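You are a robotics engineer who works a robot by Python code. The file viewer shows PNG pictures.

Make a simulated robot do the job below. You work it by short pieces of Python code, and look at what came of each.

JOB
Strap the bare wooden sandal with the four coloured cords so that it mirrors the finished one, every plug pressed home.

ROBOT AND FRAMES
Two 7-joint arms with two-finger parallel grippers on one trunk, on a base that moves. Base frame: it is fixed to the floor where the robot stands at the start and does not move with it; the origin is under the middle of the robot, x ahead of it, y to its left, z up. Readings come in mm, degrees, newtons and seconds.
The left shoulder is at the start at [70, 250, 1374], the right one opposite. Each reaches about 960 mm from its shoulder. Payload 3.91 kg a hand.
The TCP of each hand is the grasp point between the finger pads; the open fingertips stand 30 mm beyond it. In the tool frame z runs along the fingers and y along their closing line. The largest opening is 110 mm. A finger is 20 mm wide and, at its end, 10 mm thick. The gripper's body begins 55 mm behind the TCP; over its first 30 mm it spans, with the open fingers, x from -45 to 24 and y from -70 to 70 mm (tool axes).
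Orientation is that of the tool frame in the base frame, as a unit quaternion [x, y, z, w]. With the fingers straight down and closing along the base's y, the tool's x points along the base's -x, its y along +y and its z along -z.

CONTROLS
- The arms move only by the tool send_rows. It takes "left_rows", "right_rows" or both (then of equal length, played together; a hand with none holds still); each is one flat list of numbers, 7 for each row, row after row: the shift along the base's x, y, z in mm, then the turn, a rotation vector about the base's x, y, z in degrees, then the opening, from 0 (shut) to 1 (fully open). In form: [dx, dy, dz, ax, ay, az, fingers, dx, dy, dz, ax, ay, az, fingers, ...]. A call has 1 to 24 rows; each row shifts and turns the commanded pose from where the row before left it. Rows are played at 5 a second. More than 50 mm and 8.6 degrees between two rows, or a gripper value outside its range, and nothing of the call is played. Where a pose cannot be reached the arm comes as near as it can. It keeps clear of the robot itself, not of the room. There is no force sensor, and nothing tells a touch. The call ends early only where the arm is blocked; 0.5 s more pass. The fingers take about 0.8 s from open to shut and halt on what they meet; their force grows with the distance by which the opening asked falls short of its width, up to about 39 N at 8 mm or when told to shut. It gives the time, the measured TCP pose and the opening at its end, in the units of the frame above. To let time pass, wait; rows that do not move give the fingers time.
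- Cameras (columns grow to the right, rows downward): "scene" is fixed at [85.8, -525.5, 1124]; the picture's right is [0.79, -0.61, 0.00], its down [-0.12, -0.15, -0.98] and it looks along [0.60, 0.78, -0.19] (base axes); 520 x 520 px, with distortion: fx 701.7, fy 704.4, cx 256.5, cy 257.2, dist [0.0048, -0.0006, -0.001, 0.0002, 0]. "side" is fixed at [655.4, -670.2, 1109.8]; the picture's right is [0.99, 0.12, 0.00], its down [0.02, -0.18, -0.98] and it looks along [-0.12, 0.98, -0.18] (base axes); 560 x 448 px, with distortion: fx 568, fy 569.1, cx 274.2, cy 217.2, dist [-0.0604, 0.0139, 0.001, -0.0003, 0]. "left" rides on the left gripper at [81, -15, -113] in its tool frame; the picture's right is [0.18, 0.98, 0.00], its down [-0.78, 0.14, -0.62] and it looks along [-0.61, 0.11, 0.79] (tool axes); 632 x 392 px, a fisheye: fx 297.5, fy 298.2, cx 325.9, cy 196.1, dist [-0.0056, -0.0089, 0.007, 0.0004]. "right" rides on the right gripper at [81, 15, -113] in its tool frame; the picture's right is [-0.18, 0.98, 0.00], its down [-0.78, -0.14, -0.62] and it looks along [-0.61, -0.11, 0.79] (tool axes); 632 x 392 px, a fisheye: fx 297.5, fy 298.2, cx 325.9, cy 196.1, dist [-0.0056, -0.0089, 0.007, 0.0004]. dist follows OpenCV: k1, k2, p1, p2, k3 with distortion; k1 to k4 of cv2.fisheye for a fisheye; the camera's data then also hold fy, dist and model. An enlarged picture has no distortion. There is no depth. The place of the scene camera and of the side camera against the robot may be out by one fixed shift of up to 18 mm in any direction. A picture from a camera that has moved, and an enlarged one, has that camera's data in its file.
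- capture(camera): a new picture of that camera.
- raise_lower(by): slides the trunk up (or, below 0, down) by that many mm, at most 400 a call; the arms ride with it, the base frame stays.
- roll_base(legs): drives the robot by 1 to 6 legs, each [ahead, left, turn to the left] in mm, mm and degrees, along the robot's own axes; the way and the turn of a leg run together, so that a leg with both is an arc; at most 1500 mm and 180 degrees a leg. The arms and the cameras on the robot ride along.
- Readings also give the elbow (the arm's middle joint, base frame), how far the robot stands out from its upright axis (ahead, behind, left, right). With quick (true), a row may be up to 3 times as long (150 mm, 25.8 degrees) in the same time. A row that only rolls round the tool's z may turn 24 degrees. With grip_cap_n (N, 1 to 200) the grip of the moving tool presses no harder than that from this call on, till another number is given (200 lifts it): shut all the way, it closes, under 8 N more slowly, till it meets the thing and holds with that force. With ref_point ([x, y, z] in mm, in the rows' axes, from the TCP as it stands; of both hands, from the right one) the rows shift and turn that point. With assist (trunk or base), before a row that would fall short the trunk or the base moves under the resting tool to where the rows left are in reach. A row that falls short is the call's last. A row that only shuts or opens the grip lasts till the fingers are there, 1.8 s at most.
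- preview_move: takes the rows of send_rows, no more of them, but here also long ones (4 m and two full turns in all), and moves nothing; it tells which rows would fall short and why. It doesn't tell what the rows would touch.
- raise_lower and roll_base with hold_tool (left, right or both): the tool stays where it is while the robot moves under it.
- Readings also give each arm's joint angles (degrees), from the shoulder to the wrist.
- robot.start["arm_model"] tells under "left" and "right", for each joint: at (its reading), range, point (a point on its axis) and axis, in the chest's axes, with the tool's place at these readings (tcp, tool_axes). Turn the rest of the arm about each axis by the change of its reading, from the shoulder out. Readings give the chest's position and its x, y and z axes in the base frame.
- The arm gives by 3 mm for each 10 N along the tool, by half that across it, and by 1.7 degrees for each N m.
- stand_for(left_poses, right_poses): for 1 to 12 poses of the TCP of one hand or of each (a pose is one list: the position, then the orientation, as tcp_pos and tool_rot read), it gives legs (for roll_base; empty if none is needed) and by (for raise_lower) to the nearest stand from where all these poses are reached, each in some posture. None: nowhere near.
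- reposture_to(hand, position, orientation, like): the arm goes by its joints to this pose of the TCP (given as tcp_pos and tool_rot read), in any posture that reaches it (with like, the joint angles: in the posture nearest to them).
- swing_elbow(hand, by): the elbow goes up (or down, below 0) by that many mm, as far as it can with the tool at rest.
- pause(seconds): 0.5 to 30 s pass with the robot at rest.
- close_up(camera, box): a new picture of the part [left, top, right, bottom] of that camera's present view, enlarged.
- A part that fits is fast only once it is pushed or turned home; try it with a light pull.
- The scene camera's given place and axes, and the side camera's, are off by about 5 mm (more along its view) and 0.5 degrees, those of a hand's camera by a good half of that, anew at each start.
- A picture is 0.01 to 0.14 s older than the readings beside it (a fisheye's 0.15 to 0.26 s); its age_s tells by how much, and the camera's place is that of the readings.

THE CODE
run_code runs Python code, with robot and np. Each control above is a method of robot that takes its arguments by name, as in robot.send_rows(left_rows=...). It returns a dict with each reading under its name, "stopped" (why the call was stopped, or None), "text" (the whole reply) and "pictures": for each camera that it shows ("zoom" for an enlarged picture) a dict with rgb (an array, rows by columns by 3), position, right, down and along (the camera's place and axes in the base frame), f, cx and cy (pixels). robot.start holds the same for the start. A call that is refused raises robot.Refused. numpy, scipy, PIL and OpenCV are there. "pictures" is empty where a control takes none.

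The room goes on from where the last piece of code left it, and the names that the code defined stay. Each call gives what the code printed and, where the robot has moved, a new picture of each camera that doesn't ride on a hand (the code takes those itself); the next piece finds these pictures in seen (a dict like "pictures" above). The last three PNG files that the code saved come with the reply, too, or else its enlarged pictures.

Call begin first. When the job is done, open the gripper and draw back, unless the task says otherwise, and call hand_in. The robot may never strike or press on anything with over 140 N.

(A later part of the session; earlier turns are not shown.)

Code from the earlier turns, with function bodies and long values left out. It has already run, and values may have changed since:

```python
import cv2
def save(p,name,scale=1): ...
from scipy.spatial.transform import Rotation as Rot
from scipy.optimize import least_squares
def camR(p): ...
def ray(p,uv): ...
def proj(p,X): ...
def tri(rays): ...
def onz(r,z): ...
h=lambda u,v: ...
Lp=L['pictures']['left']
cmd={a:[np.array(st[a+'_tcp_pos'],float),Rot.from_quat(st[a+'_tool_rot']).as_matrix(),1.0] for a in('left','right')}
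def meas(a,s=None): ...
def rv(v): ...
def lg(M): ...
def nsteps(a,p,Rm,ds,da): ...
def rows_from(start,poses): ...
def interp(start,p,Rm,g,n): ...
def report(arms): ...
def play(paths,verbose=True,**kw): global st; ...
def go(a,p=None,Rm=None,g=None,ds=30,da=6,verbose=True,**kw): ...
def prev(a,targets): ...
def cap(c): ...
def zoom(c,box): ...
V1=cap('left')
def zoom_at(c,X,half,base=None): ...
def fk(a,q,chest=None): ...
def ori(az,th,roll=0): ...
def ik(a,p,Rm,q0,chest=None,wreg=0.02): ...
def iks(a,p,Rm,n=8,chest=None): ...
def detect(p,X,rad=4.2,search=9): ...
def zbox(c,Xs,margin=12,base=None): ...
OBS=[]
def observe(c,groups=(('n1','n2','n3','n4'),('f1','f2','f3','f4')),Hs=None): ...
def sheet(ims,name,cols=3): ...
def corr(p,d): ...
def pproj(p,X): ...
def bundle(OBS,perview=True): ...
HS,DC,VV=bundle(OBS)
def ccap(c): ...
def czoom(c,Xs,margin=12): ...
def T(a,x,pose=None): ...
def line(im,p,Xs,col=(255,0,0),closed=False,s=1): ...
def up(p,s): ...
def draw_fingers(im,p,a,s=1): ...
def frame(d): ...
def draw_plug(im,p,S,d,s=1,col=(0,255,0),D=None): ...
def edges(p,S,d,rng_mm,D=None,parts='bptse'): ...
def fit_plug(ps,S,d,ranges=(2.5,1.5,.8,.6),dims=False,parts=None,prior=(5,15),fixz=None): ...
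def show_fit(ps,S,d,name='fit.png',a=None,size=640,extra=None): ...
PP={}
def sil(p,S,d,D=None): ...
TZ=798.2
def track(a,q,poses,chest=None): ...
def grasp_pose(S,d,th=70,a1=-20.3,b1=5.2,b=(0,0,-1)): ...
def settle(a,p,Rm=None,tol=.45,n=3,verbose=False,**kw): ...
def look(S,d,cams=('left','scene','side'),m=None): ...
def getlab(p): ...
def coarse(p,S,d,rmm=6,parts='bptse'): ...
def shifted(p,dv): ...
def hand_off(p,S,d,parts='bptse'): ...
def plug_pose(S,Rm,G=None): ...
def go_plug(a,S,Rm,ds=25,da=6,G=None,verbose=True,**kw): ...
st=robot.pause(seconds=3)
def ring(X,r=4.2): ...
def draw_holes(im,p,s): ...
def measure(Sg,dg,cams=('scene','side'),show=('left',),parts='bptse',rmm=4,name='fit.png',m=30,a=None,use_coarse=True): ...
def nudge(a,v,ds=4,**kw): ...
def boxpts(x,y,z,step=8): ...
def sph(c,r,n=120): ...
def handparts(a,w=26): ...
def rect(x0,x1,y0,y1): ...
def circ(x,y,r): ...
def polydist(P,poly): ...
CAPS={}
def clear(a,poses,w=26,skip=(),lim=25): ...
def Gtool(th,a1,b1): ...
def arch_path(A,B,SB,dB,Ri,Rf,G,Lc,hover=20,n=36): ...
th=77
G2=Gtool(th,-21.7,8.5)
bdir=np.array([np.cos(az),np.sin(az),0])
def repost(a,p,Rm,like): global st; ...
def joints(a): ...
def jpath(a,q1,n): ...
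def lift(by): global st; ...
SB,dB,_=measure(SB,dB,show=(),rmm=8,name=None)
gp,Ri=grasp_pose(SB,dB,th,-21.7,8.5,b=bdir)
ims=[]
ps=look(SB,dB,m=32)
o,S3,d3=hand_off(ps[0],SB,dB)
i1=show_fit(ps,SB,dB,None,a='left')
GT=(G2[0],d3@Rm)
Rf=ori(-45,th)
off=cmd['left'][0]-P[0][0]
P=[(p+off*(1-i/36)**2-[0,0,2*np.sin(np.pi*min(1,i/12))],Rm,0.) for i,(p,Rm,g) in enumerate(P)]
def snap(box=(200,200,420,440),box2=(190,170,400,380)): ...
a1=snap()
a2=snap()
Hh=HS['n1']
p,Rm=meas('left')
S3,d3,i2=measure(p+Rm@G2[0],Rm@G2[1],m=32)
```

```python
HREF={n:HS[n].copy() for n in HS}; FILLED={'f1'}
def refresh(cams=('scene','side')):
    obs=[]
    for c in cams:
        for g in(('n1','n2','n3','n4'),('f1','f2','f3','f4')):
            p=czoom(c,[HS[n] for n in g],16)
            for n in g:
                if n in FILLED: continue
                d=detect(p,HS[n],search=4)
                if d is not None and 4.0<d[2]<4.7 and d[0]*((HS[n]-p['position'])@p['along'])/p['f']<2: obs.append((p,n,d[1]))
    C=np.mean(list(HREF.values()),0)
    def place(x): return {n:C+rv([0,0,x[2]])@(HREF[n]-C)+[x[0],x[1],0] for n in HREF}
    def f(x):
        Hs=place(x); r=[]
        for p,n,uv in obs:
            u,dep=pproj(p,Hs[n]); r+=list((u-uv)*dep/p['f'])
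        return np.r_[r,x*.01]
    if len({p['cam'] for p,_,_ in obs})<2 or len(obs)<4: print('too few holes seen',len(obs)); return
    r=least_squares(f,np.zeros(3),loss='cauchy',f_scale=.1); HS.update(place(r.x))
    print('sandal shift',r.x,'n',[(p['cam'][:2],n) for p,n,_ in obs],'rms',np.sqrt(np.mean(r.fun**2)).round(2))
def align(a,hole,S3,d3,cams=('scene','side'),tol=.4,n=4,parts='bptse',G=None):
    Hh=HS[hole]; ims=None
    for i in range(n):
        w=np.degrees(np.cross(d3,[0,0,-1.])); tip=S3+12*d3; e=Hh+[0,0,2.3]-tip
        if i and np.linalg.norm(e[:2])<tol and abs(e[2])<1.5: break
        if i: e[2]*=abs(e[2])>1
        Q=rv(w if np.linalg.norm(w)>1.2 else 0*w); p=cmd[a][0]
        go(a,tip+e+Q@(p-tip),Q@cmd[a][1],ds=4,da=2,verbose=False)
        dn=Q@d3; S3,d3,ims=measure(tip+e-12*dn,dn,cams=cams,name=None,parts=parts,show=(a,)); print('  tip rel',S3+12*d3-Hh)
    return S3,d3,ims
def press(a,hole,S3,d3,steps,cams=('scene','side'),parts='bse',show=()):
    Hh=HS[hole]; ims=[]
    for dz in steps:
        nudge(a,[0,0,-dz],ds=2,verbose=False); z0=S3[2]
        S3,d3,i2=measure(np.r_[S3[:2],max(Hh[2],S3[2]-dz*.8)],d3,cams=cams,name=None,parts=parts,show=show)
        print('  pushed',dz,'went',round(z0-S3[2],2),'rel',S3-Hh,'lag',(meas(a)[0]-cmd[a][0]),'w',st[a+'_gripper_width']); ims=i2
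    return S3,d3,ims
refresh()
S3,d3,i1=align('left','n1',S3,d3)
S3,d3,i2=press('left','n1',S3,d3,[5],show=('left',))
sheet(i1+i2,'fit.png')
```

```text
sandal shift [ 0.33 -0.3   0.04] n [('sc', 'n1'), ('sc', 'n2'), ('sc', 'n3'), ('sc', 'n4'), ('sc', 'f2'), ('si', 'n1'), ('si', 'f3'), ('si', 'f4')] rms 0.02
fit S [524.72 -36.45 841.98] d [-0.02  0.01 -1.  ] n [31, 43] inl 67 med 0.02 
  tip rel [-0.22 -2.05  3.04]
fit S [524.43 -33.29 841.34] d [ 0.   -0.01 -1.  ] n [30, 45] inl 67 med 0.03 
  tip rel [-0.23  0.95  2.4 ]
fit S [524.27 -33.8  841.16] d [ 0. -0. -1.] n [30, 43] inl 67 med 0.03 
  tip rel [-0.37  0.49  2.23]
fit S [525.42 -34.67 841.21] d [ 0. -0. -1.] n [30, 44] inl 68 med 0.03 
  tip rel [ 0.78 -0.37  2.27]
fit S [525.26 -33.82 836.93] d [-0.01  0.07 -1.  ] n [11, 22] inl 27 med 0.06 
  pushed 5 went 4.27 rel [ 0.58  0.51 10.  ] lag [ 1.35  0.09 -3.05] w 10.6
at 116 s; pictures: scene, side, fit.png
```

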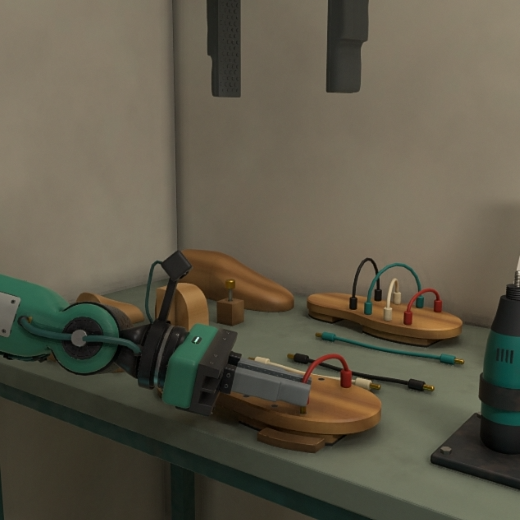

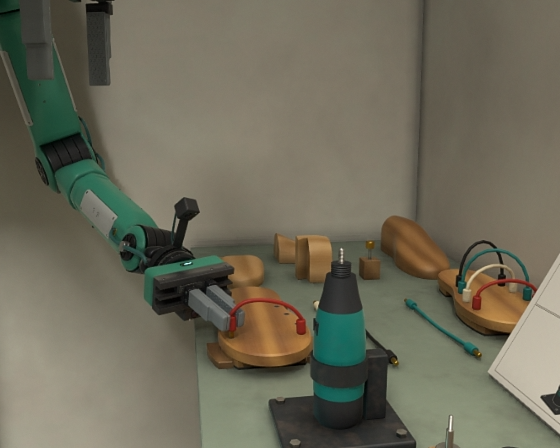

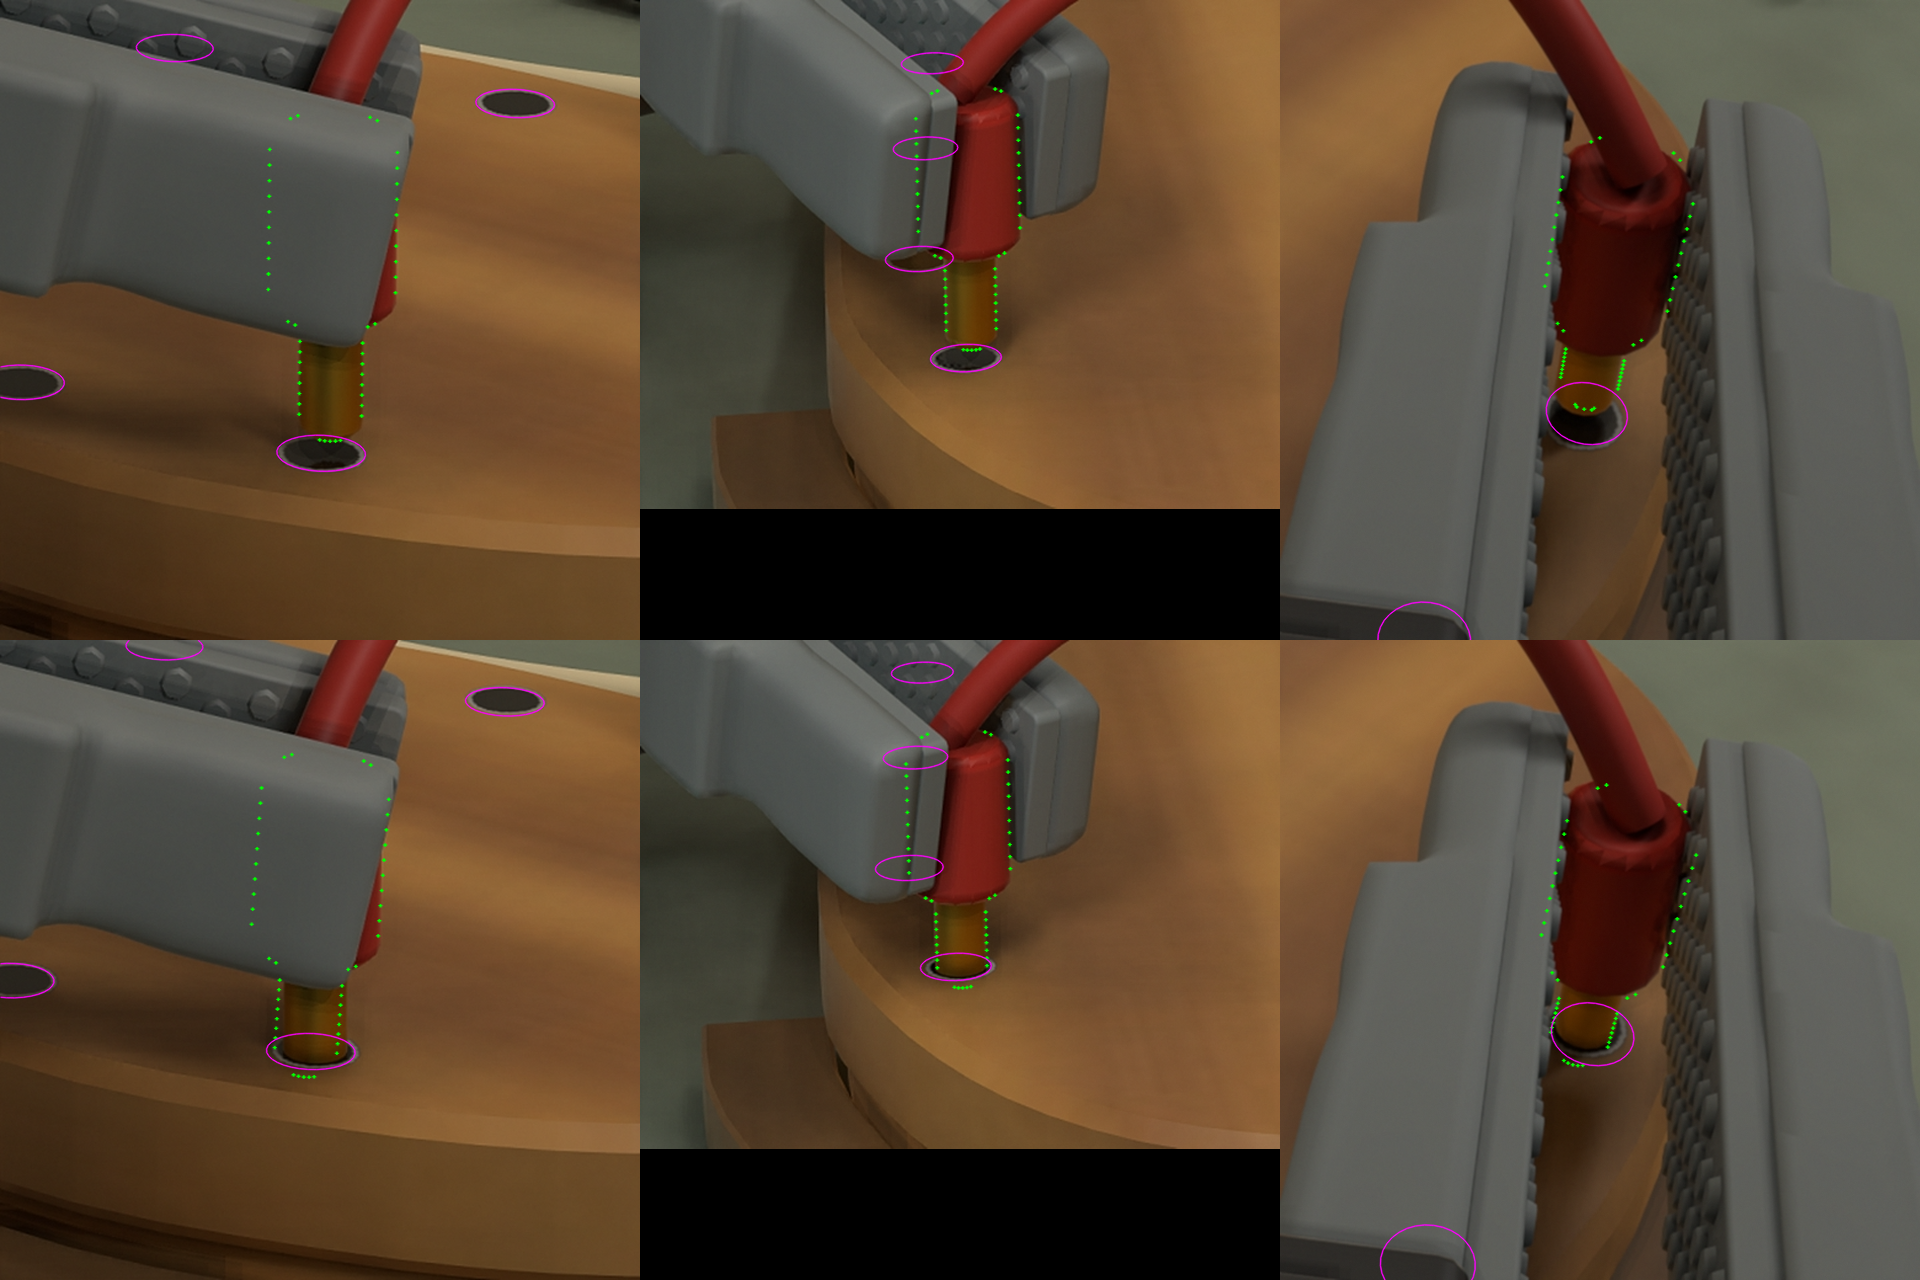

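```python
DOWN=np.array([0,0,-1.])
def height(hole,zg,cams=('side',),show=('scene','left'),rng=4,parts='bse'):
    Hh=HS[hole]; ps=look(Hh+[0,0,zg*.5+2],DOWN,cams=tuple(cams)+tuple(show),m=30); out=[]
    for q in ps[:len(cams)]:
        Sg=Hh+[0,0,zg]; Y=Sg+coarse(q,Sg,DOWN,rng,parts)
        # slide along the view to the hole's axis
        v=Y-q['position']; t=((Hh-q['position'])[:2]@v[:2])/(v[:2]@v[:2]); Y=q['position']+t*v
        Y,dd=fit_plug([q],Y,DOWN,ranges=(.8,.5),parts=[parts],prior=(.25,4))
        v=Y-q['position']; t=((Hh-q['position'])[:2]@v[:2])/(v[:2]@v[:2]); out.append(q['position']+t*v)
    S=np.mean(out,0); return S,show_fit(ps,S,DOWN,None,extra=draw_holes)
def press(a,hole,z,steps,cams=('side',),show=('scene',)):
    for dz in steps:
        nudge(a,[0,0,-dz],ds=2,verbose=False)
        S,ims=height(hole,max(0,z-dz*.7),cams,show); z1=S[2]-HS[hole][2]
        print('  pushed',dz,'went',round(z-z1,2),'rel',S-HS[hole],'lag',(meas(a)[0]-cmd[a][0]),'w',st[a+'_gripper_width']); z=z1
    return z,ims
zz_,i1=press('left','n1',10.,[5,5,3],show=('scene','left'))
sheet(i1,'fit.png')
```

```text
fit S [525.36 -34.22 832.72] d [ 0.01  0.01 -1.  ] n [23] inl 20 med 0.06 
  pushed 5 went 4.23 rel [0.67 0.14 5.77] lag [ 1.25  1.49 -2.05] w 10.6
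fit S [525.41 -34.21 828.54] d [ 0.01  0.02 -1.  ] n [23] inl 20 med 0.05 
  pushed 5 went 4.19 rel [0.71 0.15 1.59] lag [ 1.55  1.19 -1.55] w 10.6
fit S [525.3  -34.18 826.86] d [ 0.01  0.01 -1.  ] n [22] inl 20 med 0.05 
  pushed 3 went 1.66 rel [ 0.62  0.13 -0.07] lag [ 2.15 -0.21  1.15] w 10.6
at 118 s; pictures: scene, side, fit.png
```

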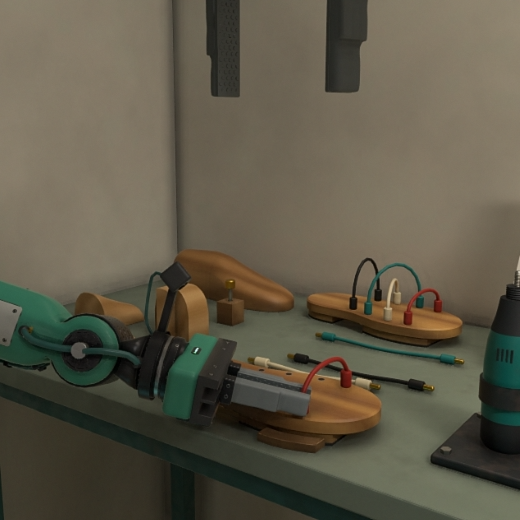

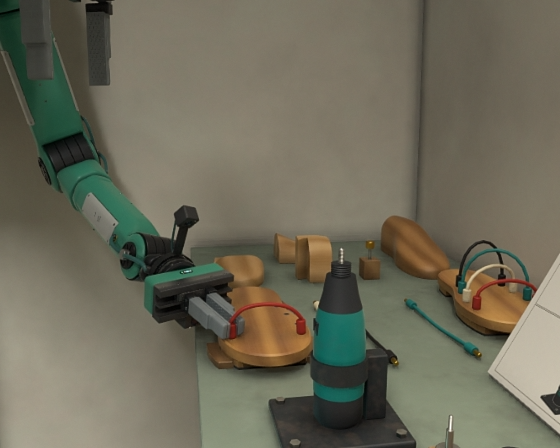

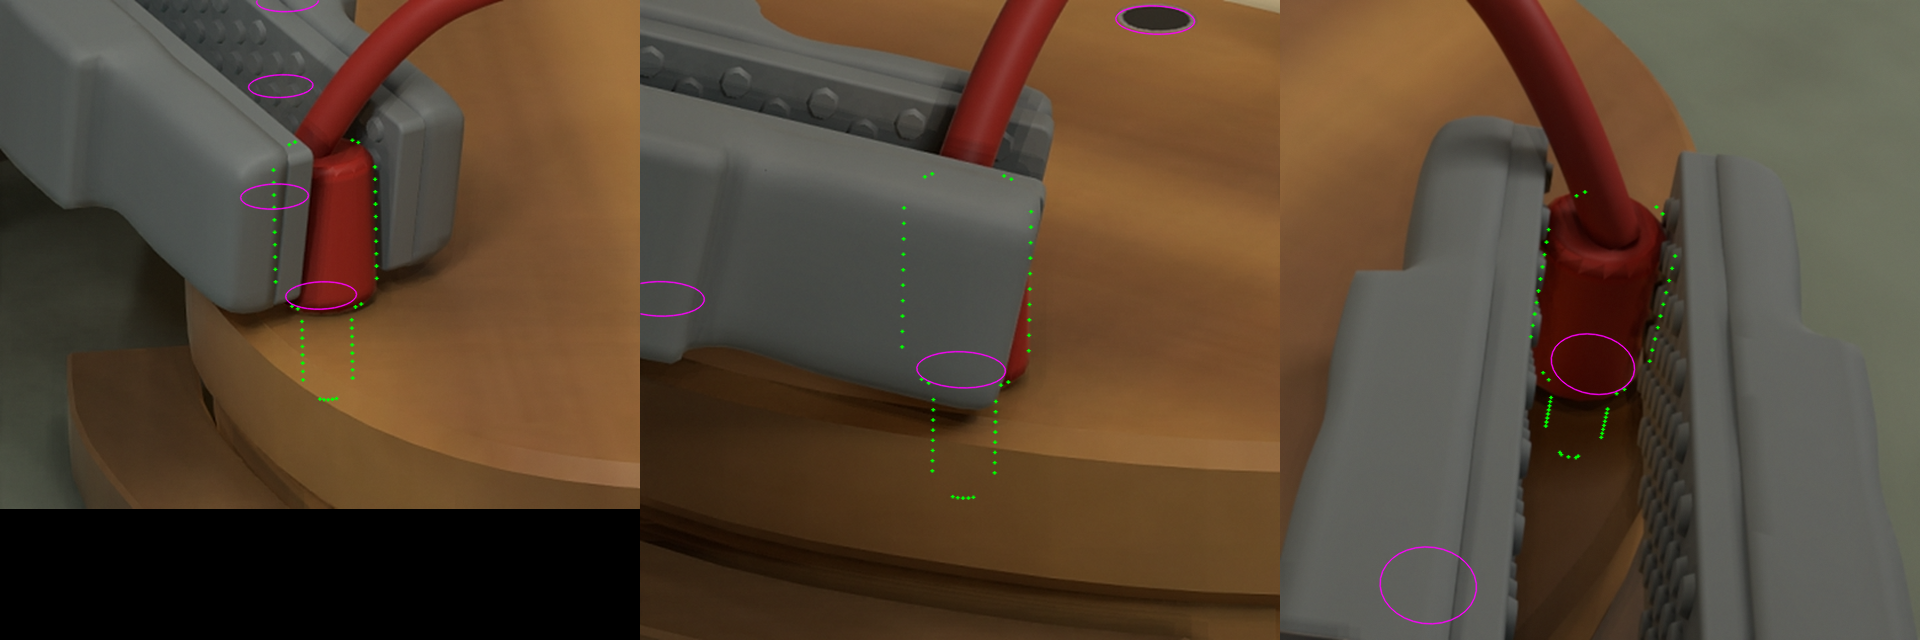

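```python
zz_,i1=press('left','n1',0.,[2.0])
nudge('left',[0,0,5.5],ds=2)
go('left',g=0.22)
nudge('left',[0,0,2])
go('left',cmd['left'][0]-35*cmd['left'][1][:,2]+[0,0,4],ds=10)
nudge('left',[0,0,40],ds=15)
st=robot.pause(seconds=2)
FILLED.add('n1'); refresh()
ims=[]
for n in('n1','f1'):
    S3,d3,i2=measure(HS[n],DOWN,parts='bse',show=(),name=None); print(n,'rel',S3-HS[n]); ims+=i2
sheet(ims+snap((260,310,400,450),(200,260,330,370)),'fit.png',2)
```

```text
fit S [525.27 -34.16 826.76] d [ 0.02 -0.   -1.  ] n [23] inl 21 med 0.04 
  pushed 2.0 went 0.16 rel [ 0.59  0.12 -0.16] lag [ 2.05 -0.11  2.95] w 10.6
left t 119.2 tcp [510.1 -17.9 846.9] err [ 2.25 -0.31 -2.25] rot err [-0.2   0.05  0.14] w 10.6 J [6.7, 18.8, -50.7, 84.1, -143.3, -4.3, -19.2] elb [127.5, 360.9, 1002.3]
left t 119.8 tcp [509.8 -16.  844.4] err [ 1.95  1.59 -4.75] rot err [-0.15  0.2  -0.  ] w 24.5 J [6.7, 18.8, -50.8, 84.0, -143.2, -4.3, -19.1] elb [128.8, 364.1, 1001.8]
left t 120.3 tcp [507.5 -16.9 848.1] err [-0.35  0.69 -3.05] rot err [-0.19  0.02  0.35] w 24.5 J [6.5, 18.8, -50.4, 84.5, -143.3, -3.8, -19.4] elb [127.0, 364.0, 1006.1]
left t 121.5 tcp [484.4   8.9 857.6] err [ 0.82  2.33 -4.75] rot err [-0.07  0.17  0.06] w 24.5 J [2.5, 22.3, -48.4, 90.4, -142.9, -2.7, -20.3] elb [102.9, 391.7, 1007.3]
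left t 122.4 tcp [484.1   9.4 898.5] err [ 0.52  2.83 -3.85] rot err [-0.07  0.17  0.06] w 24.5 J [-0.6, 21.8, -43.0, 97.8, -143.4, 4.5, -22.0] elb [82.4, 387.1, 1007.4]
sandal shift [ 0.67 -0.16  0.27] n [('sc', 'n2'), ('sc', 'n3'), ('sc', 'n4'), ('sc', 'f2'), ('sc', 'f3'), ('sc', 'f4'), ('si', 'n3'), ('si', 'n4'), ('si', 'f3')] rms 0.02
fit S [525.38 -34.3  826.74] d [-0.02 -0.01 -1.  ] n [28, 28] inl 56 med 0.02 
n1 rel [ 0.11 -0.02 -0.19]
fit S [609.4   -9.49 826.86] d [ 0.04  0.01 -1.  ] n [28, 28] inl 56 med 0.02 
f1 rel [-0.35 -0.2  -0.08]
at 124 s; pictures: scene, side, fit.png
```

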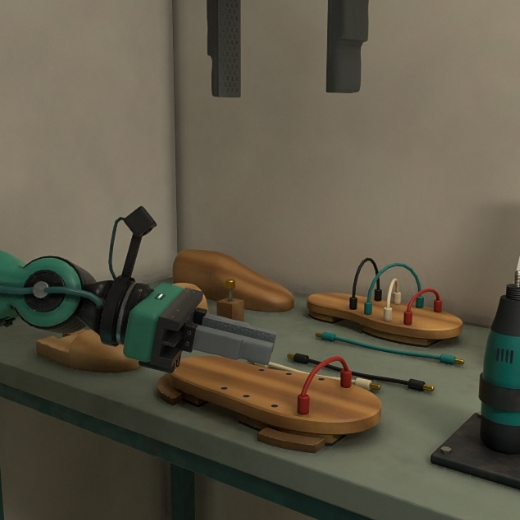

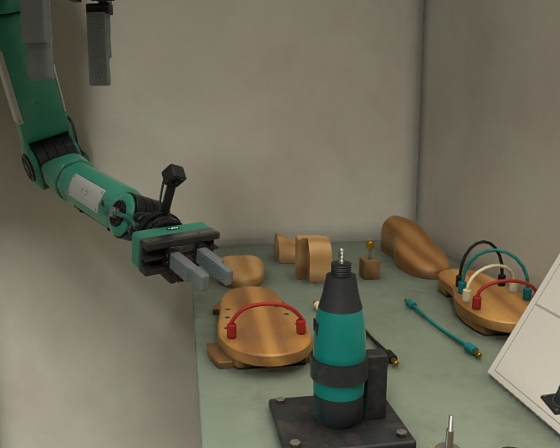

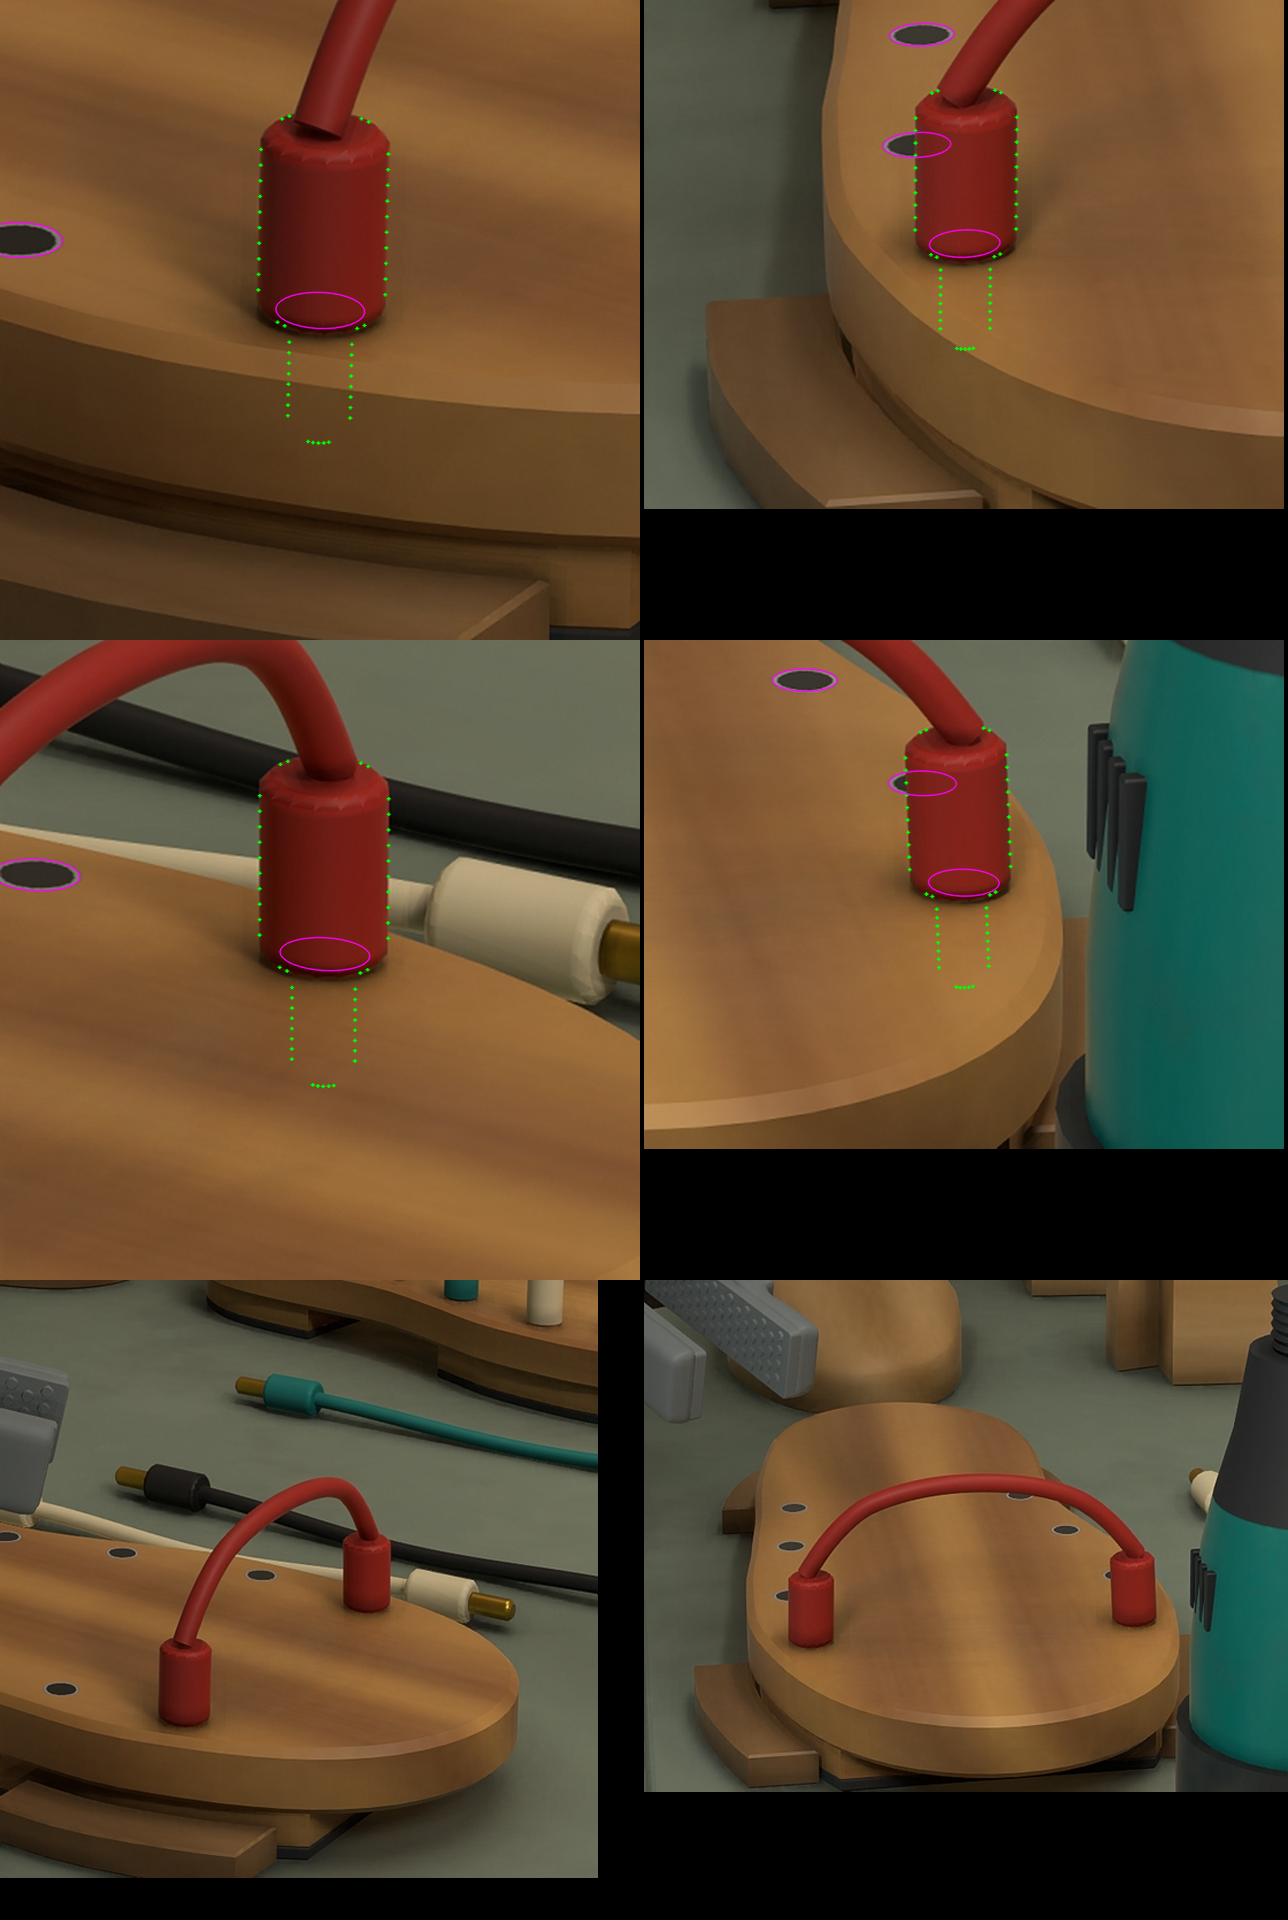

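```python
def arch_pts(A,B,Lc,n=40):
    span=np.linalg.norm((B-A)[:2]); t=np.linspace(0,np.pi,n)
    for hgt in np.arange(10,90,.5):
        x=(1-np.cos(t))/2*span; z=hgt*np.sin(t)
        if np.hypot(np.diff(x),np.diff(z)).sum()>=Lc: break
    return A+[0,0,18]+np.outer(x,(B-A)/span)+np.outer(z,[0,0,1])
def add_strap(name,a,b,Lc):
    CAPS[name]=(arch_pts(HS[a],HS[b],Lc),2.7)
    for n in(a,b): CAPS[n]=(HS[n]+np.outer(np.linspace(0,13,6),[0,0,1]),6)
add_strap('red','f1','n1',106.5)
def hand_off3(p,S,d,parts='bptse'):
    s=coarse(p,S,d,parts=parts); S2,d2=fit_plug([p],S+s,d,ranges=(1,.6),prior=(.5,3),parts=[parts])
    v=S-p['position']; v/=np.linalg.norm(v); o=S-S2; return o-(o@v)*v,o@v,v,S2,d2
def pick_check(a,S_,d_,gp,name='fit.png'):
    ps=look(S_,d_,cams=(a,'scene','side'),m=32); o,al,v,S2,d2=hand_off3(ps[0],S_,d_)
    e=meas(a)[0]+o-gp
    print('across',o,'along',round(al,1),'view',v,'| true - wanted',e,' with size',e+al*v)
    oo=o+al*v
    ims=[]
    for k,p in enumerate(ps):
        s=640/p['rgb'].shape[1]; im=up(p,s); draw_plug(im,p,S2 if k==0 else S_,d_,s); draw_fingers(im,p if k==0 else shifted(p,-oo),a,s); ims.append(im)
    sheet(ims,name); return e+al*v
S_,d_=PP['cL']; d_=d_*[1,1,0]; d_/=np.linalg.norm(d_); S_[2]=TZ+6; gp,gR=grasp_pose(S_,d_); print(gp)
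go('left',[520,80,960],ori(-55,60),g=0.25)
go('left',[590,120,940],ori(-65,20))
clear('left',interp(cmd['left'],gp+[0,0,50],gR,0,6)+[(gp,gR)])
go('left',gp+[0,0,50],gR)
go('left',gp+[0,0,13],gR,ds=12)
e=pick_check('left',S_,d_,gp)
```

```text
[627.35 144.59 831.08]
STOPPED stopped in row 4 (left hand): the arm was blocked; the commanded pose is now the measured one
t: 125.5
left_tcp_pos: [503.6, 41.3, 929.9]
left_tool_rot: [0.745, -0.352, 0.517, 0.234]
left_gripper_width: 27.8
left_joint angles: [3.6, 27.2, -40.6, 104.5, -137.9, 20.8, -21.8]
left_elbow: [108.0, 424.0, 1025.5]
right_tcp_pos: [399.1, -145.6, 1155.6]
right_tool_rot: [0.0, 1.0, -0.001, -0.001]
right_gripper_width: 110.2
right_joint angles: [73.0, 43.5, -78.8, 133.1, -99.5, 97.9, -92.2]
right_elbow: [360.2, -511.4, 1299.6]
left joints allow a turn about the tool's z of: [180.0, -140.0]
trunk travel left (down, up): [-819.0, 121.0]
robot x, y, heading: [-0.1, 0.0, 0.1]
stands out: [542.0, 290.0, 504.0, 586.0]
chest position: [4.5, -1.8, 1384.5]
chest axes: [[1.0, 0.0, -0.0028], [0.0, 1.0, 0.0004], [0.0028, -0.0004, 1.0]]
stopped in row 4 (left hand): the arm was blocked; the commanded pose is now the measured one
left t 125.5 tcp [503.6  41.3 929.9] err [-16.4 -38.7 -30.1] rot err [-6.7  -6.24  4.94] w 27.8 J [3.6, 27.2, -40.6, 104.5, -137.9, 20.8, -21.8] elb [108.0, 424.0, 1025.5]
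Traceback (most recent call last):
  File "code37", line 25, in <module>
    go('left',[520,80,960],ori(-55,60),g=0.25)
    ~~^^^^^^^^^^^^^^^^^^^^^^^^^^^^^^^^^^^^^^^^
  File "code4", line 41, in go
    return play({a:interp(cmd[a],p,Rm,g,nsteps(a,p,Rm,ds,da))},verbose,**kw)
  File "code4", line 36, in play
    print('STOPPED',r['stopped']); print(r['text']); report(paths); raise RuntimeError('stopped')
                                                                    ^^^^^^^^^^^^^^^^^^^^^^^^^^^^^
RuntimeError: stopped
at 126 s; pictures: scene, side
```

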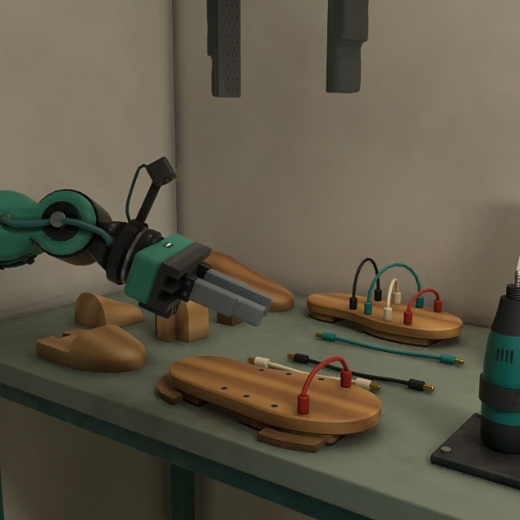

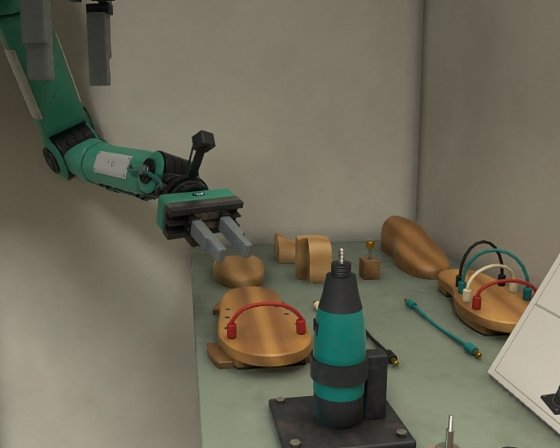

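```python
def resync(a):
    p,Rm=meas(a); cmd[a]=[p,Rm,cmd[a][2]]
resync('left')
zs=czoom('side',[[390,520,800],[900,620,800]],30); save(zs,'zs.png',2)
sd=ccap('side'); sc=ccap('scene')
for uv in[(191,247),(260,244),(418,239)]: print('side',onz(ray(sd,uv),TZ))
for uv in[(0,322),(60,307),(177,280)]: print('scene',onz(ray(sc,uv),TZ))
Lc0=corr(Lp,DC['left'])
for uv in[(1043,50),(1035,200),(1010,310),(985,408)]: print('left0',onz(ray(Lc0,h(*uv)),TZ))
print(fk('left',joints('left'))[2])
save(cap('right'),'r.png',2)
```

```text
side [314.04 543.56 798.2 ]
side [465.95 591.37 798.2 ]
side [837.88 686.65 798.2 ]
scene [418.86 568.01 798.2 ]
scene [529.59 597.36 798.2 ]
scene [795.73 653.11 798.2 ]
left0 [483.35 587.16 798.2 ]
left0 [603.41 630.63 798.2 ]
left0 [707.76 656.55 798.2 ]
left0 [818.48 689.29 798.2 ]
[[  69.3   172.3  1384.99]
 [  69.29  247.9  1385.02]
 [  76.09  302.81 1278.55]
 [ 107.56  419.38 1025.13]
 [ 199.9   345.42 1004.47]
 [ 385.46  175.68  999.83]
 [ 418.77  136.46  980.39]]
at 126 s; pictures: zs.png, r.png
```

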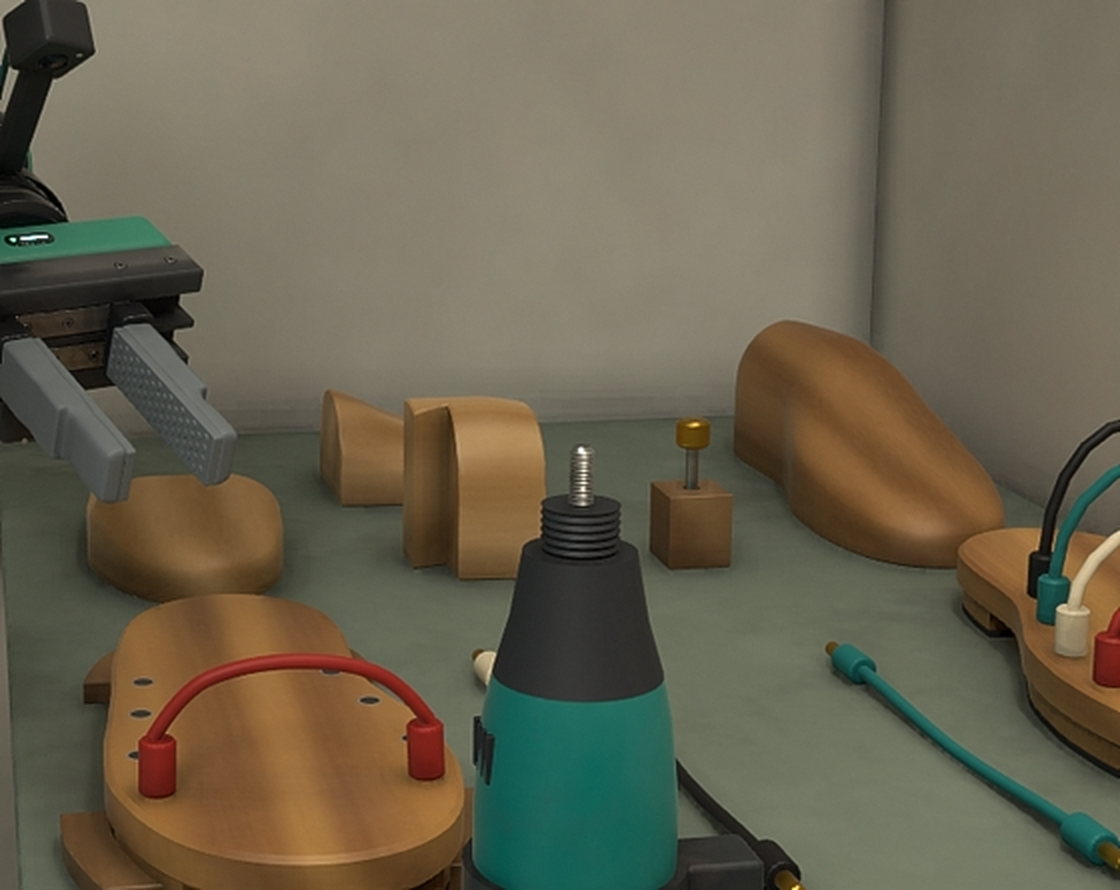

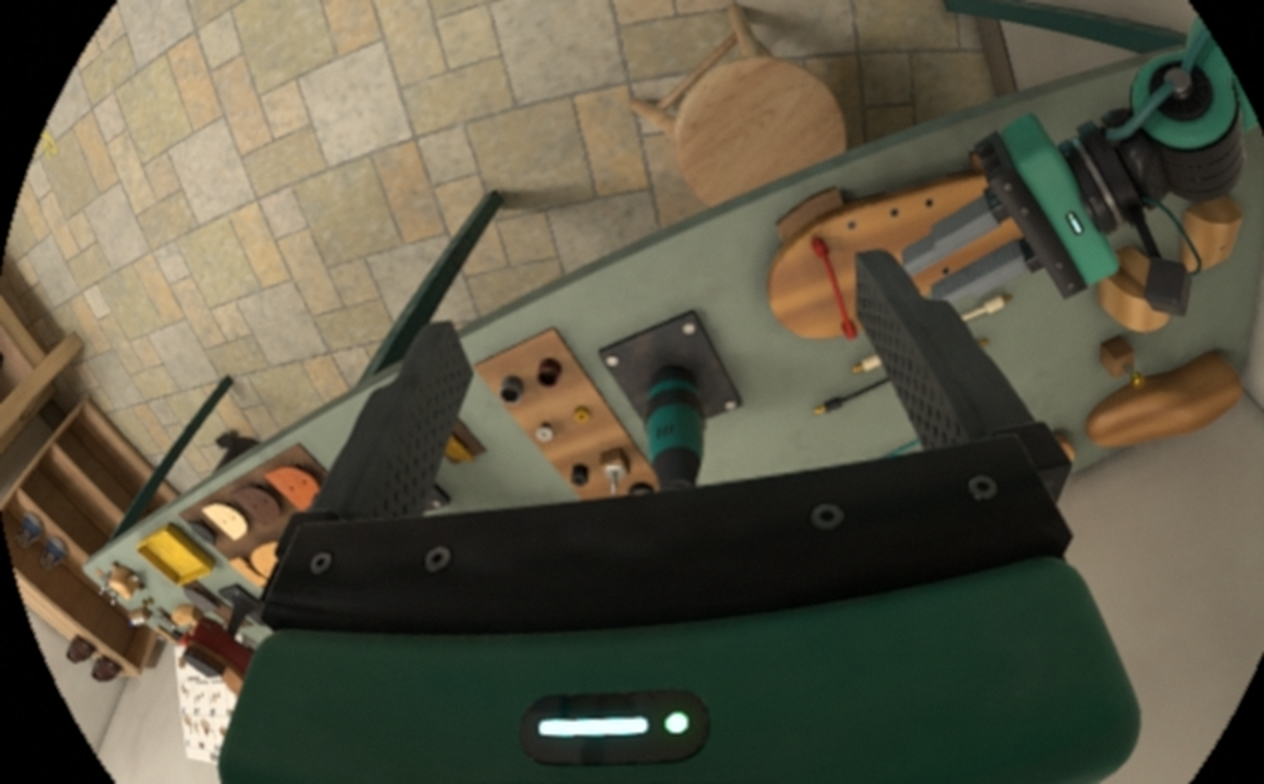

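```python
def walld(p): return -((np.array(p[:2])-[314,550])@np.array([-.27,.963]))
print('elbow to wall',walld(st['left_elbow']))
st=robot.roll_base(legs=[[0,-130,0]]); print(st['text'])
resync('left');resync('right')
def report(arms):
    for a in arms:
        p,Rm=meas(a)
        print(a,'t',st['t'],'tcp',p,'err',p-cmd[a][0],'rot err',lg(Rm@cmd[a][1].T),'w',st[a+'_gripper_width'],'J',np.round(st[a+'_joint angles']).astype(int).tolist(),'elb',np.round(st[a+'_elbow']).astype(int).tolist(),'wall',round(walld(st[a+'_elbow'])))
def track(a,q,poses,chest=None):
    for p,Rm in poses:
        q,e,m=ik(a,np.array(p,float),Rm,q,chest); el=fk(a,q,chest)[2][3]; print('  ',np.round(p),q.round(0),'err',round(e,1),'margin',round(m),'elbow',el.round(0),'wall',round(walld(el)))
    return q
report(['left'])
q=track('left',joints('left'),[([540,20,960],ori(-55,60)),([590,100,940],ori(-65,20)),(gp+[0,0,50],gR),(gp,gR),([600,100,930],ori(-80,25)),plug_pose(HS['f2'],ori(-90,70),Gtool(70,-20.3,5.2))])
```

```text
elbow to wall 65.71799999999999
t: 127.2
left_tcp_pos: [503.6, -87.6, 929.4]
left_tool_rot: [0.744, -0.351, 0.517, 0.237]
left_gripper_width: 27.8
left_joint angles: [3.6, 27.2, -40.7, 104.3, -137.5, 20.5, -21.8]
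left_elbow: [107.2, 291.4, 1023.7]
right_tcp_pos: [398.6, -276.0, 1155.6]
right_tool_rot: [0.0, 1.0, 0.0, -0.001]
right_gripper_width: 110.2
right_joint angles: [73.0, 43.6, -78.8, 133.2, -99.5, 97.9, -92.3]
right_elbow: [361.4, -642.9, 1298.4]
trunk travel left (down, up): [-819.0, 121.0]
robot x, y, heading: [-0.9, -131.9, 0.0]
stands out: [542.0, 290.0, 503.0, 588.0]
chest position: [4.3, -129.9, 1384.7]
chest axes: [[1.0, -0.0001, -0.0028], [0.0001, 1.0, 0.0014], [0.0028, -0.0014, 1.0]]
left t 127.2 tcp [503.6 -87.6 929.4] err [0. 0. 0.] rot err [0. 0. 0.] w 27.8 J [4, 27, -41, 104, -138, 20, -22] elb [107, 291, 1024] wall 193
   [540  20 960] [  14.   43.  -42.  105. -112.   29.  -31.] err 0.0 margin 39 elbow [ 157.  384. 1097.] wall 118
   [590 100 940] [  49.   47.  -72.   92. -110.   60.  -24.] err 0.0 margin 52 elbow [ 291.  397. 1201.] wall 141
   [627. 145. 881.] [  68.   28. -103.   66. -109.   79.  -24.] err 0.0 margin 36 elbow [ 403.  290. 1244.] wall 275
   [627. 145. 831.] [  63.   24. -102.   58. -111.   75.  -26.] err 0.0 margin 40 elbow [ 398.  267. 1211.] wall 295
   [600 100 930] [ 54.  46. -78.  86. -95.  55. -48.] err 0.0 margin 58 elbow [ 307.  394. 1216.] wall 148
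   [602.  49. 848.] [  37.   29.  -59.   48.  -46.   67. -114.] err 0.0 margin 46 elbow [ 292.  297. 1104.] wall 238
at 127 s; pictures: scene, side
```

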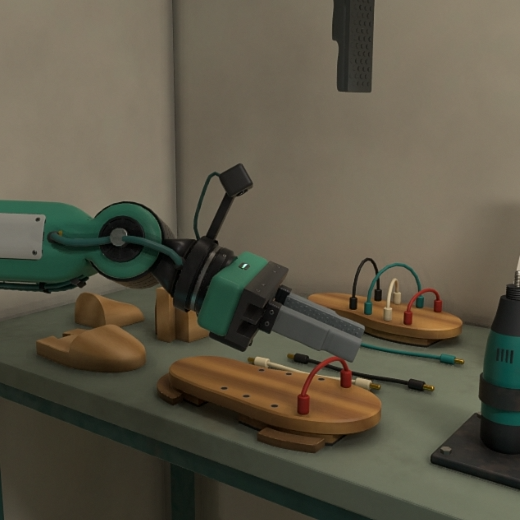

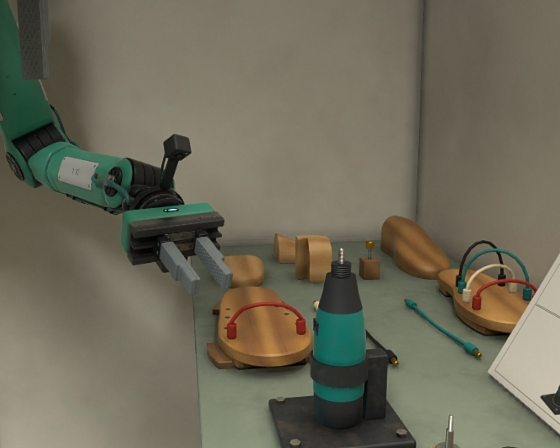

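```python
def sgo(a,*args,**kw):
    r=go(a,*args,**kw)
    if walld(st['left_elbow'])<115: raise RuntimeError('elbow near wall')
    return r
sgo('left',[560,-65,965],ori(-50,55),g=0.25)
sgo('left',[590,-10,960],ori(-55,35))
sgo('left',[610,50,945],ori(-62,15))
sgo('left',[620,110,920],ori(-68,-5))
clear('left',interp(cmd['left'],gp+[0,0,50],gR,0,6)+[(gp,gR)])
sgo('left',gp+[0,0,50],gR)
sgo('left',gp+[0,0,15],gR,ds=12)
e=pick_check('left',S_,d_,gp)
```

```text
left t 128.9 tcp [559.  -66.3 966.4] err [-1.  -1.3  1.4] rot err [-0.   -0.05  0.01] w 27.8 J [13, 25, -37, 106, -140, 46, -14] elb [167, 282, 1028] wall 218
left t 130.3 tcp [587.6 -10.9 961.6] err [-2.4 -0.9  1.6] rot err [ 0.07 -0.11 -0.08] w 27.8 J [25, 30, -40, 100, -132, 66, -16] elb [235, 307, 1070] wall 212
left t 131.5 tcp [609.4  50.4 944.5] err [-0.6  0.4 -0.5] rot err [-0.04 -0.12 -0.01] w 27.8 J [36, 31, -46, 90, -129, 82, -23] elb [283, 315, 1104] wall 218
left t 132.8 tcp [620.6 111.1 920. ] err [0.6 1.1 0. ] rot err [-0.08  0.18 -0.2 ] w 27.8 J [43, 30, -55, 80, -132, 93, -31] elb [319, 310, 1133] wall 232
clearances [(('tips', 'cords'), (-5.9, 6)), (('tips', 'table'), (0.8, 6)), (('fing', 'cords'), (17.3, 6))]
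left t 134.1 tcp [629.  144.9 881.5] err [1.65 0.31 0.42] rot err [-0.1  -0.34 -0.13] w 27.8 J [46, 26, -62, 68, -140, 96, -34] elb [340, 281, 1136] wall 266
left t 135.8 tcp [628.8 143.6 846.7] err [ 1.45 -0.99  0.62] rot err [-0.03 -0.27  0.04] w 27.8 J [45, 24, -63, 63, -141, 92, -35] elb [342, 267, 1125] wall 280
fit S [618.4  163.87 807.4 ] d [-0.35  0.94 -0.06] n [46] inl 46 med 0.07 
across [ 2.38 -0.68 -1.75] along 2.2 view [-0.3   0.68 -0.67] | true - wanted [ 3.83 -1.67 13.87]  with size [ 3.19 -0.2  12.42]
at 136 s; pictures: scene, side, fit.png
```

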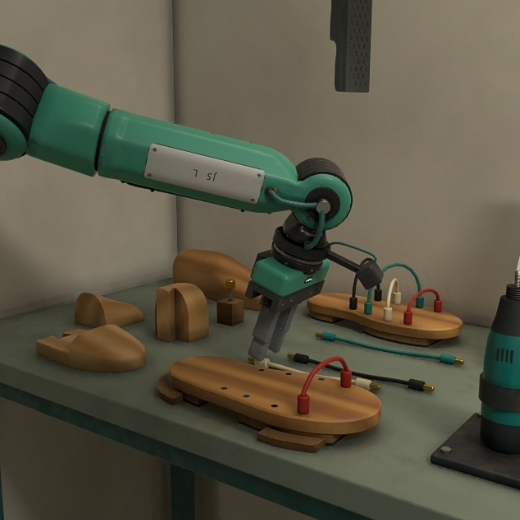

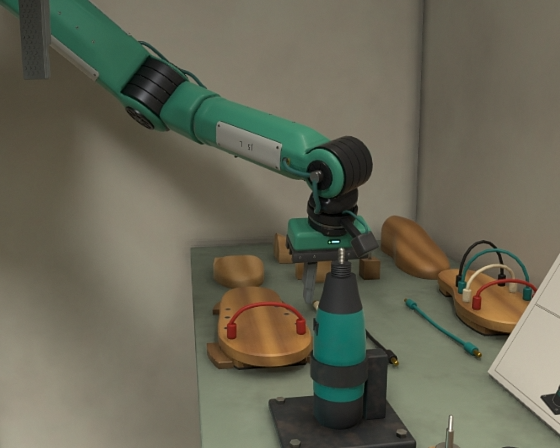

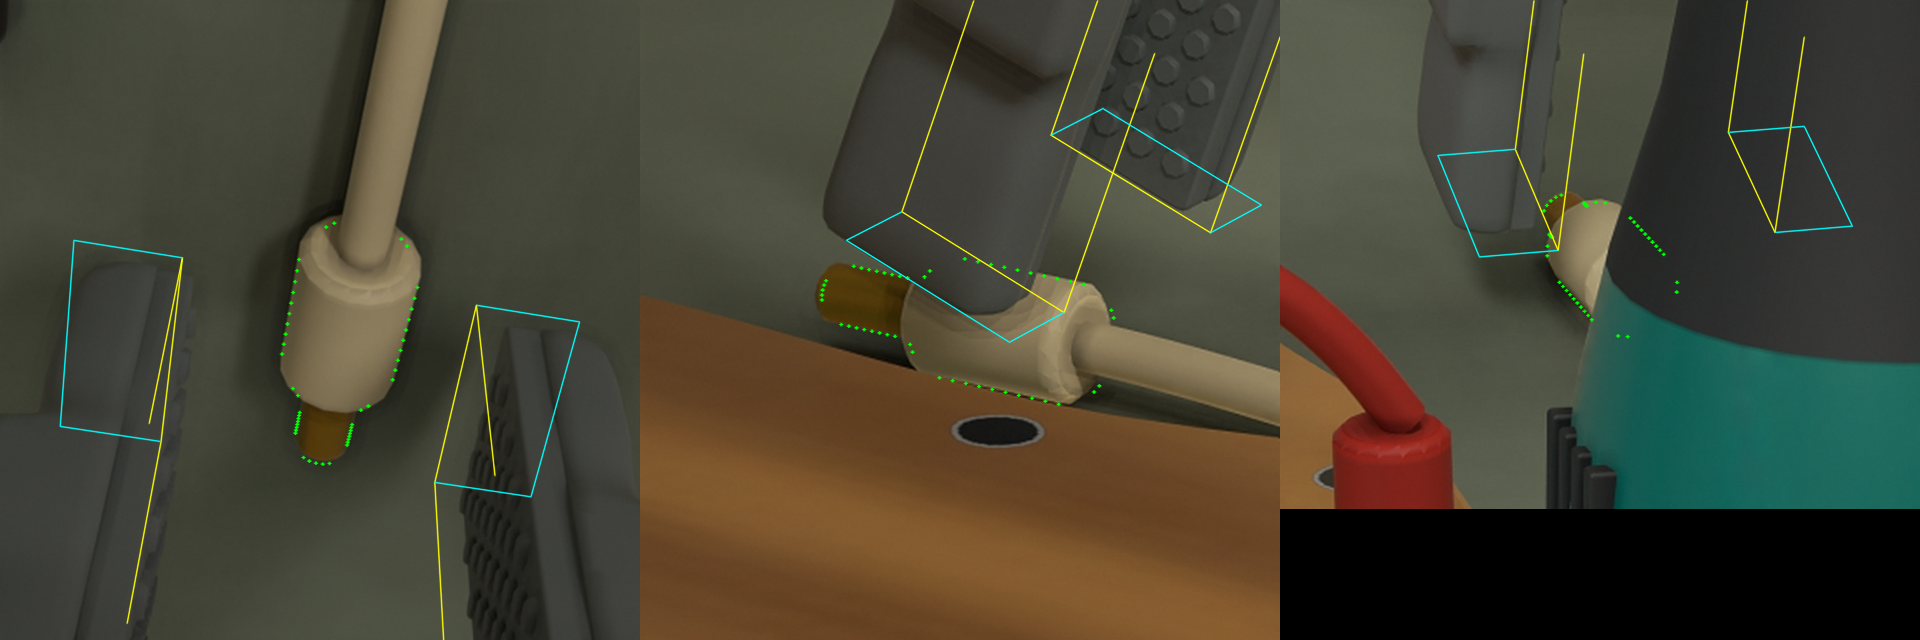

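```python
seen_t={};
for o in OBS:
    if o['cam']=='left': seen_t[o['t']]=o['p']
extra_=[V1,cap('left')]
rel=[]
for p in list(seen_t.values())+extra_:
    q=corr(p,DC['left']); tp,tR=p['tool']; rel.append(np.r_[(q['position']-tp)@tR,lg(tR.T@camR(q))])
rel=np.array(rel); print(rel); 
MOUNT={'left':[rel[:,:3].mean(0),Rot.from_rotvec(np.radians(rel[:,3:])).mean().as_matrix()]}; print(MOUNT)
def handcam(p,a):
    q=dict(p); tp,tR=p['tool']; q['position']=tp+tR@MOUNT[a][0]; q['right'],q['down'],q['along']=(tR@MOUNT[a][1]).T; return q
_corr=corr
def corr(p,d):
    if p.get('cam') in MOUNT and 'tool' in p: return handcam(p,p['cam'])
    return _corr(p,d)
p=czoom('left',T('left',[0,0,28]),36); im=up(p,2); draw_fingers(im,p,'left',2); save(im,'f.png'); PF=p
```

```text
[[  79.99  -11.56 -118.74  -31.46  -26.2    76.97]
 [  82.28  -11.24 -116.36  -31.44  -26.42   76.93]
 [  81.97   -9.41 -117.37  -31.36  -26.41   76.7 ]
 [  81.33   -9.83 -115.05  -31.56  -26.45   76.67]
 [  81.62   -9.86 -115.7   -31.48  -26.51   76.92]
 [  80.94   -9.83 -115.57  -31.34  -26.46   76.82]
 [  80.21   -9.5  -115.11  -31.32  -26.36   76.74]
 [  79.99  -11.56 -118.74  -31.46  -26.2    76.97]
 [  80.16   -8.64 -115.85  -31.4   -26.4    76.91]]
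{'left': [array([  80.94,  -10.16, -116.5 ]), array([[ 0.17, -0.78, -0.6 ],
       [ 0.98,  0.14,  0.11],
       [ 0.  , -0.61,  0.79]])]}
at 136 s; pictures: f.png
```

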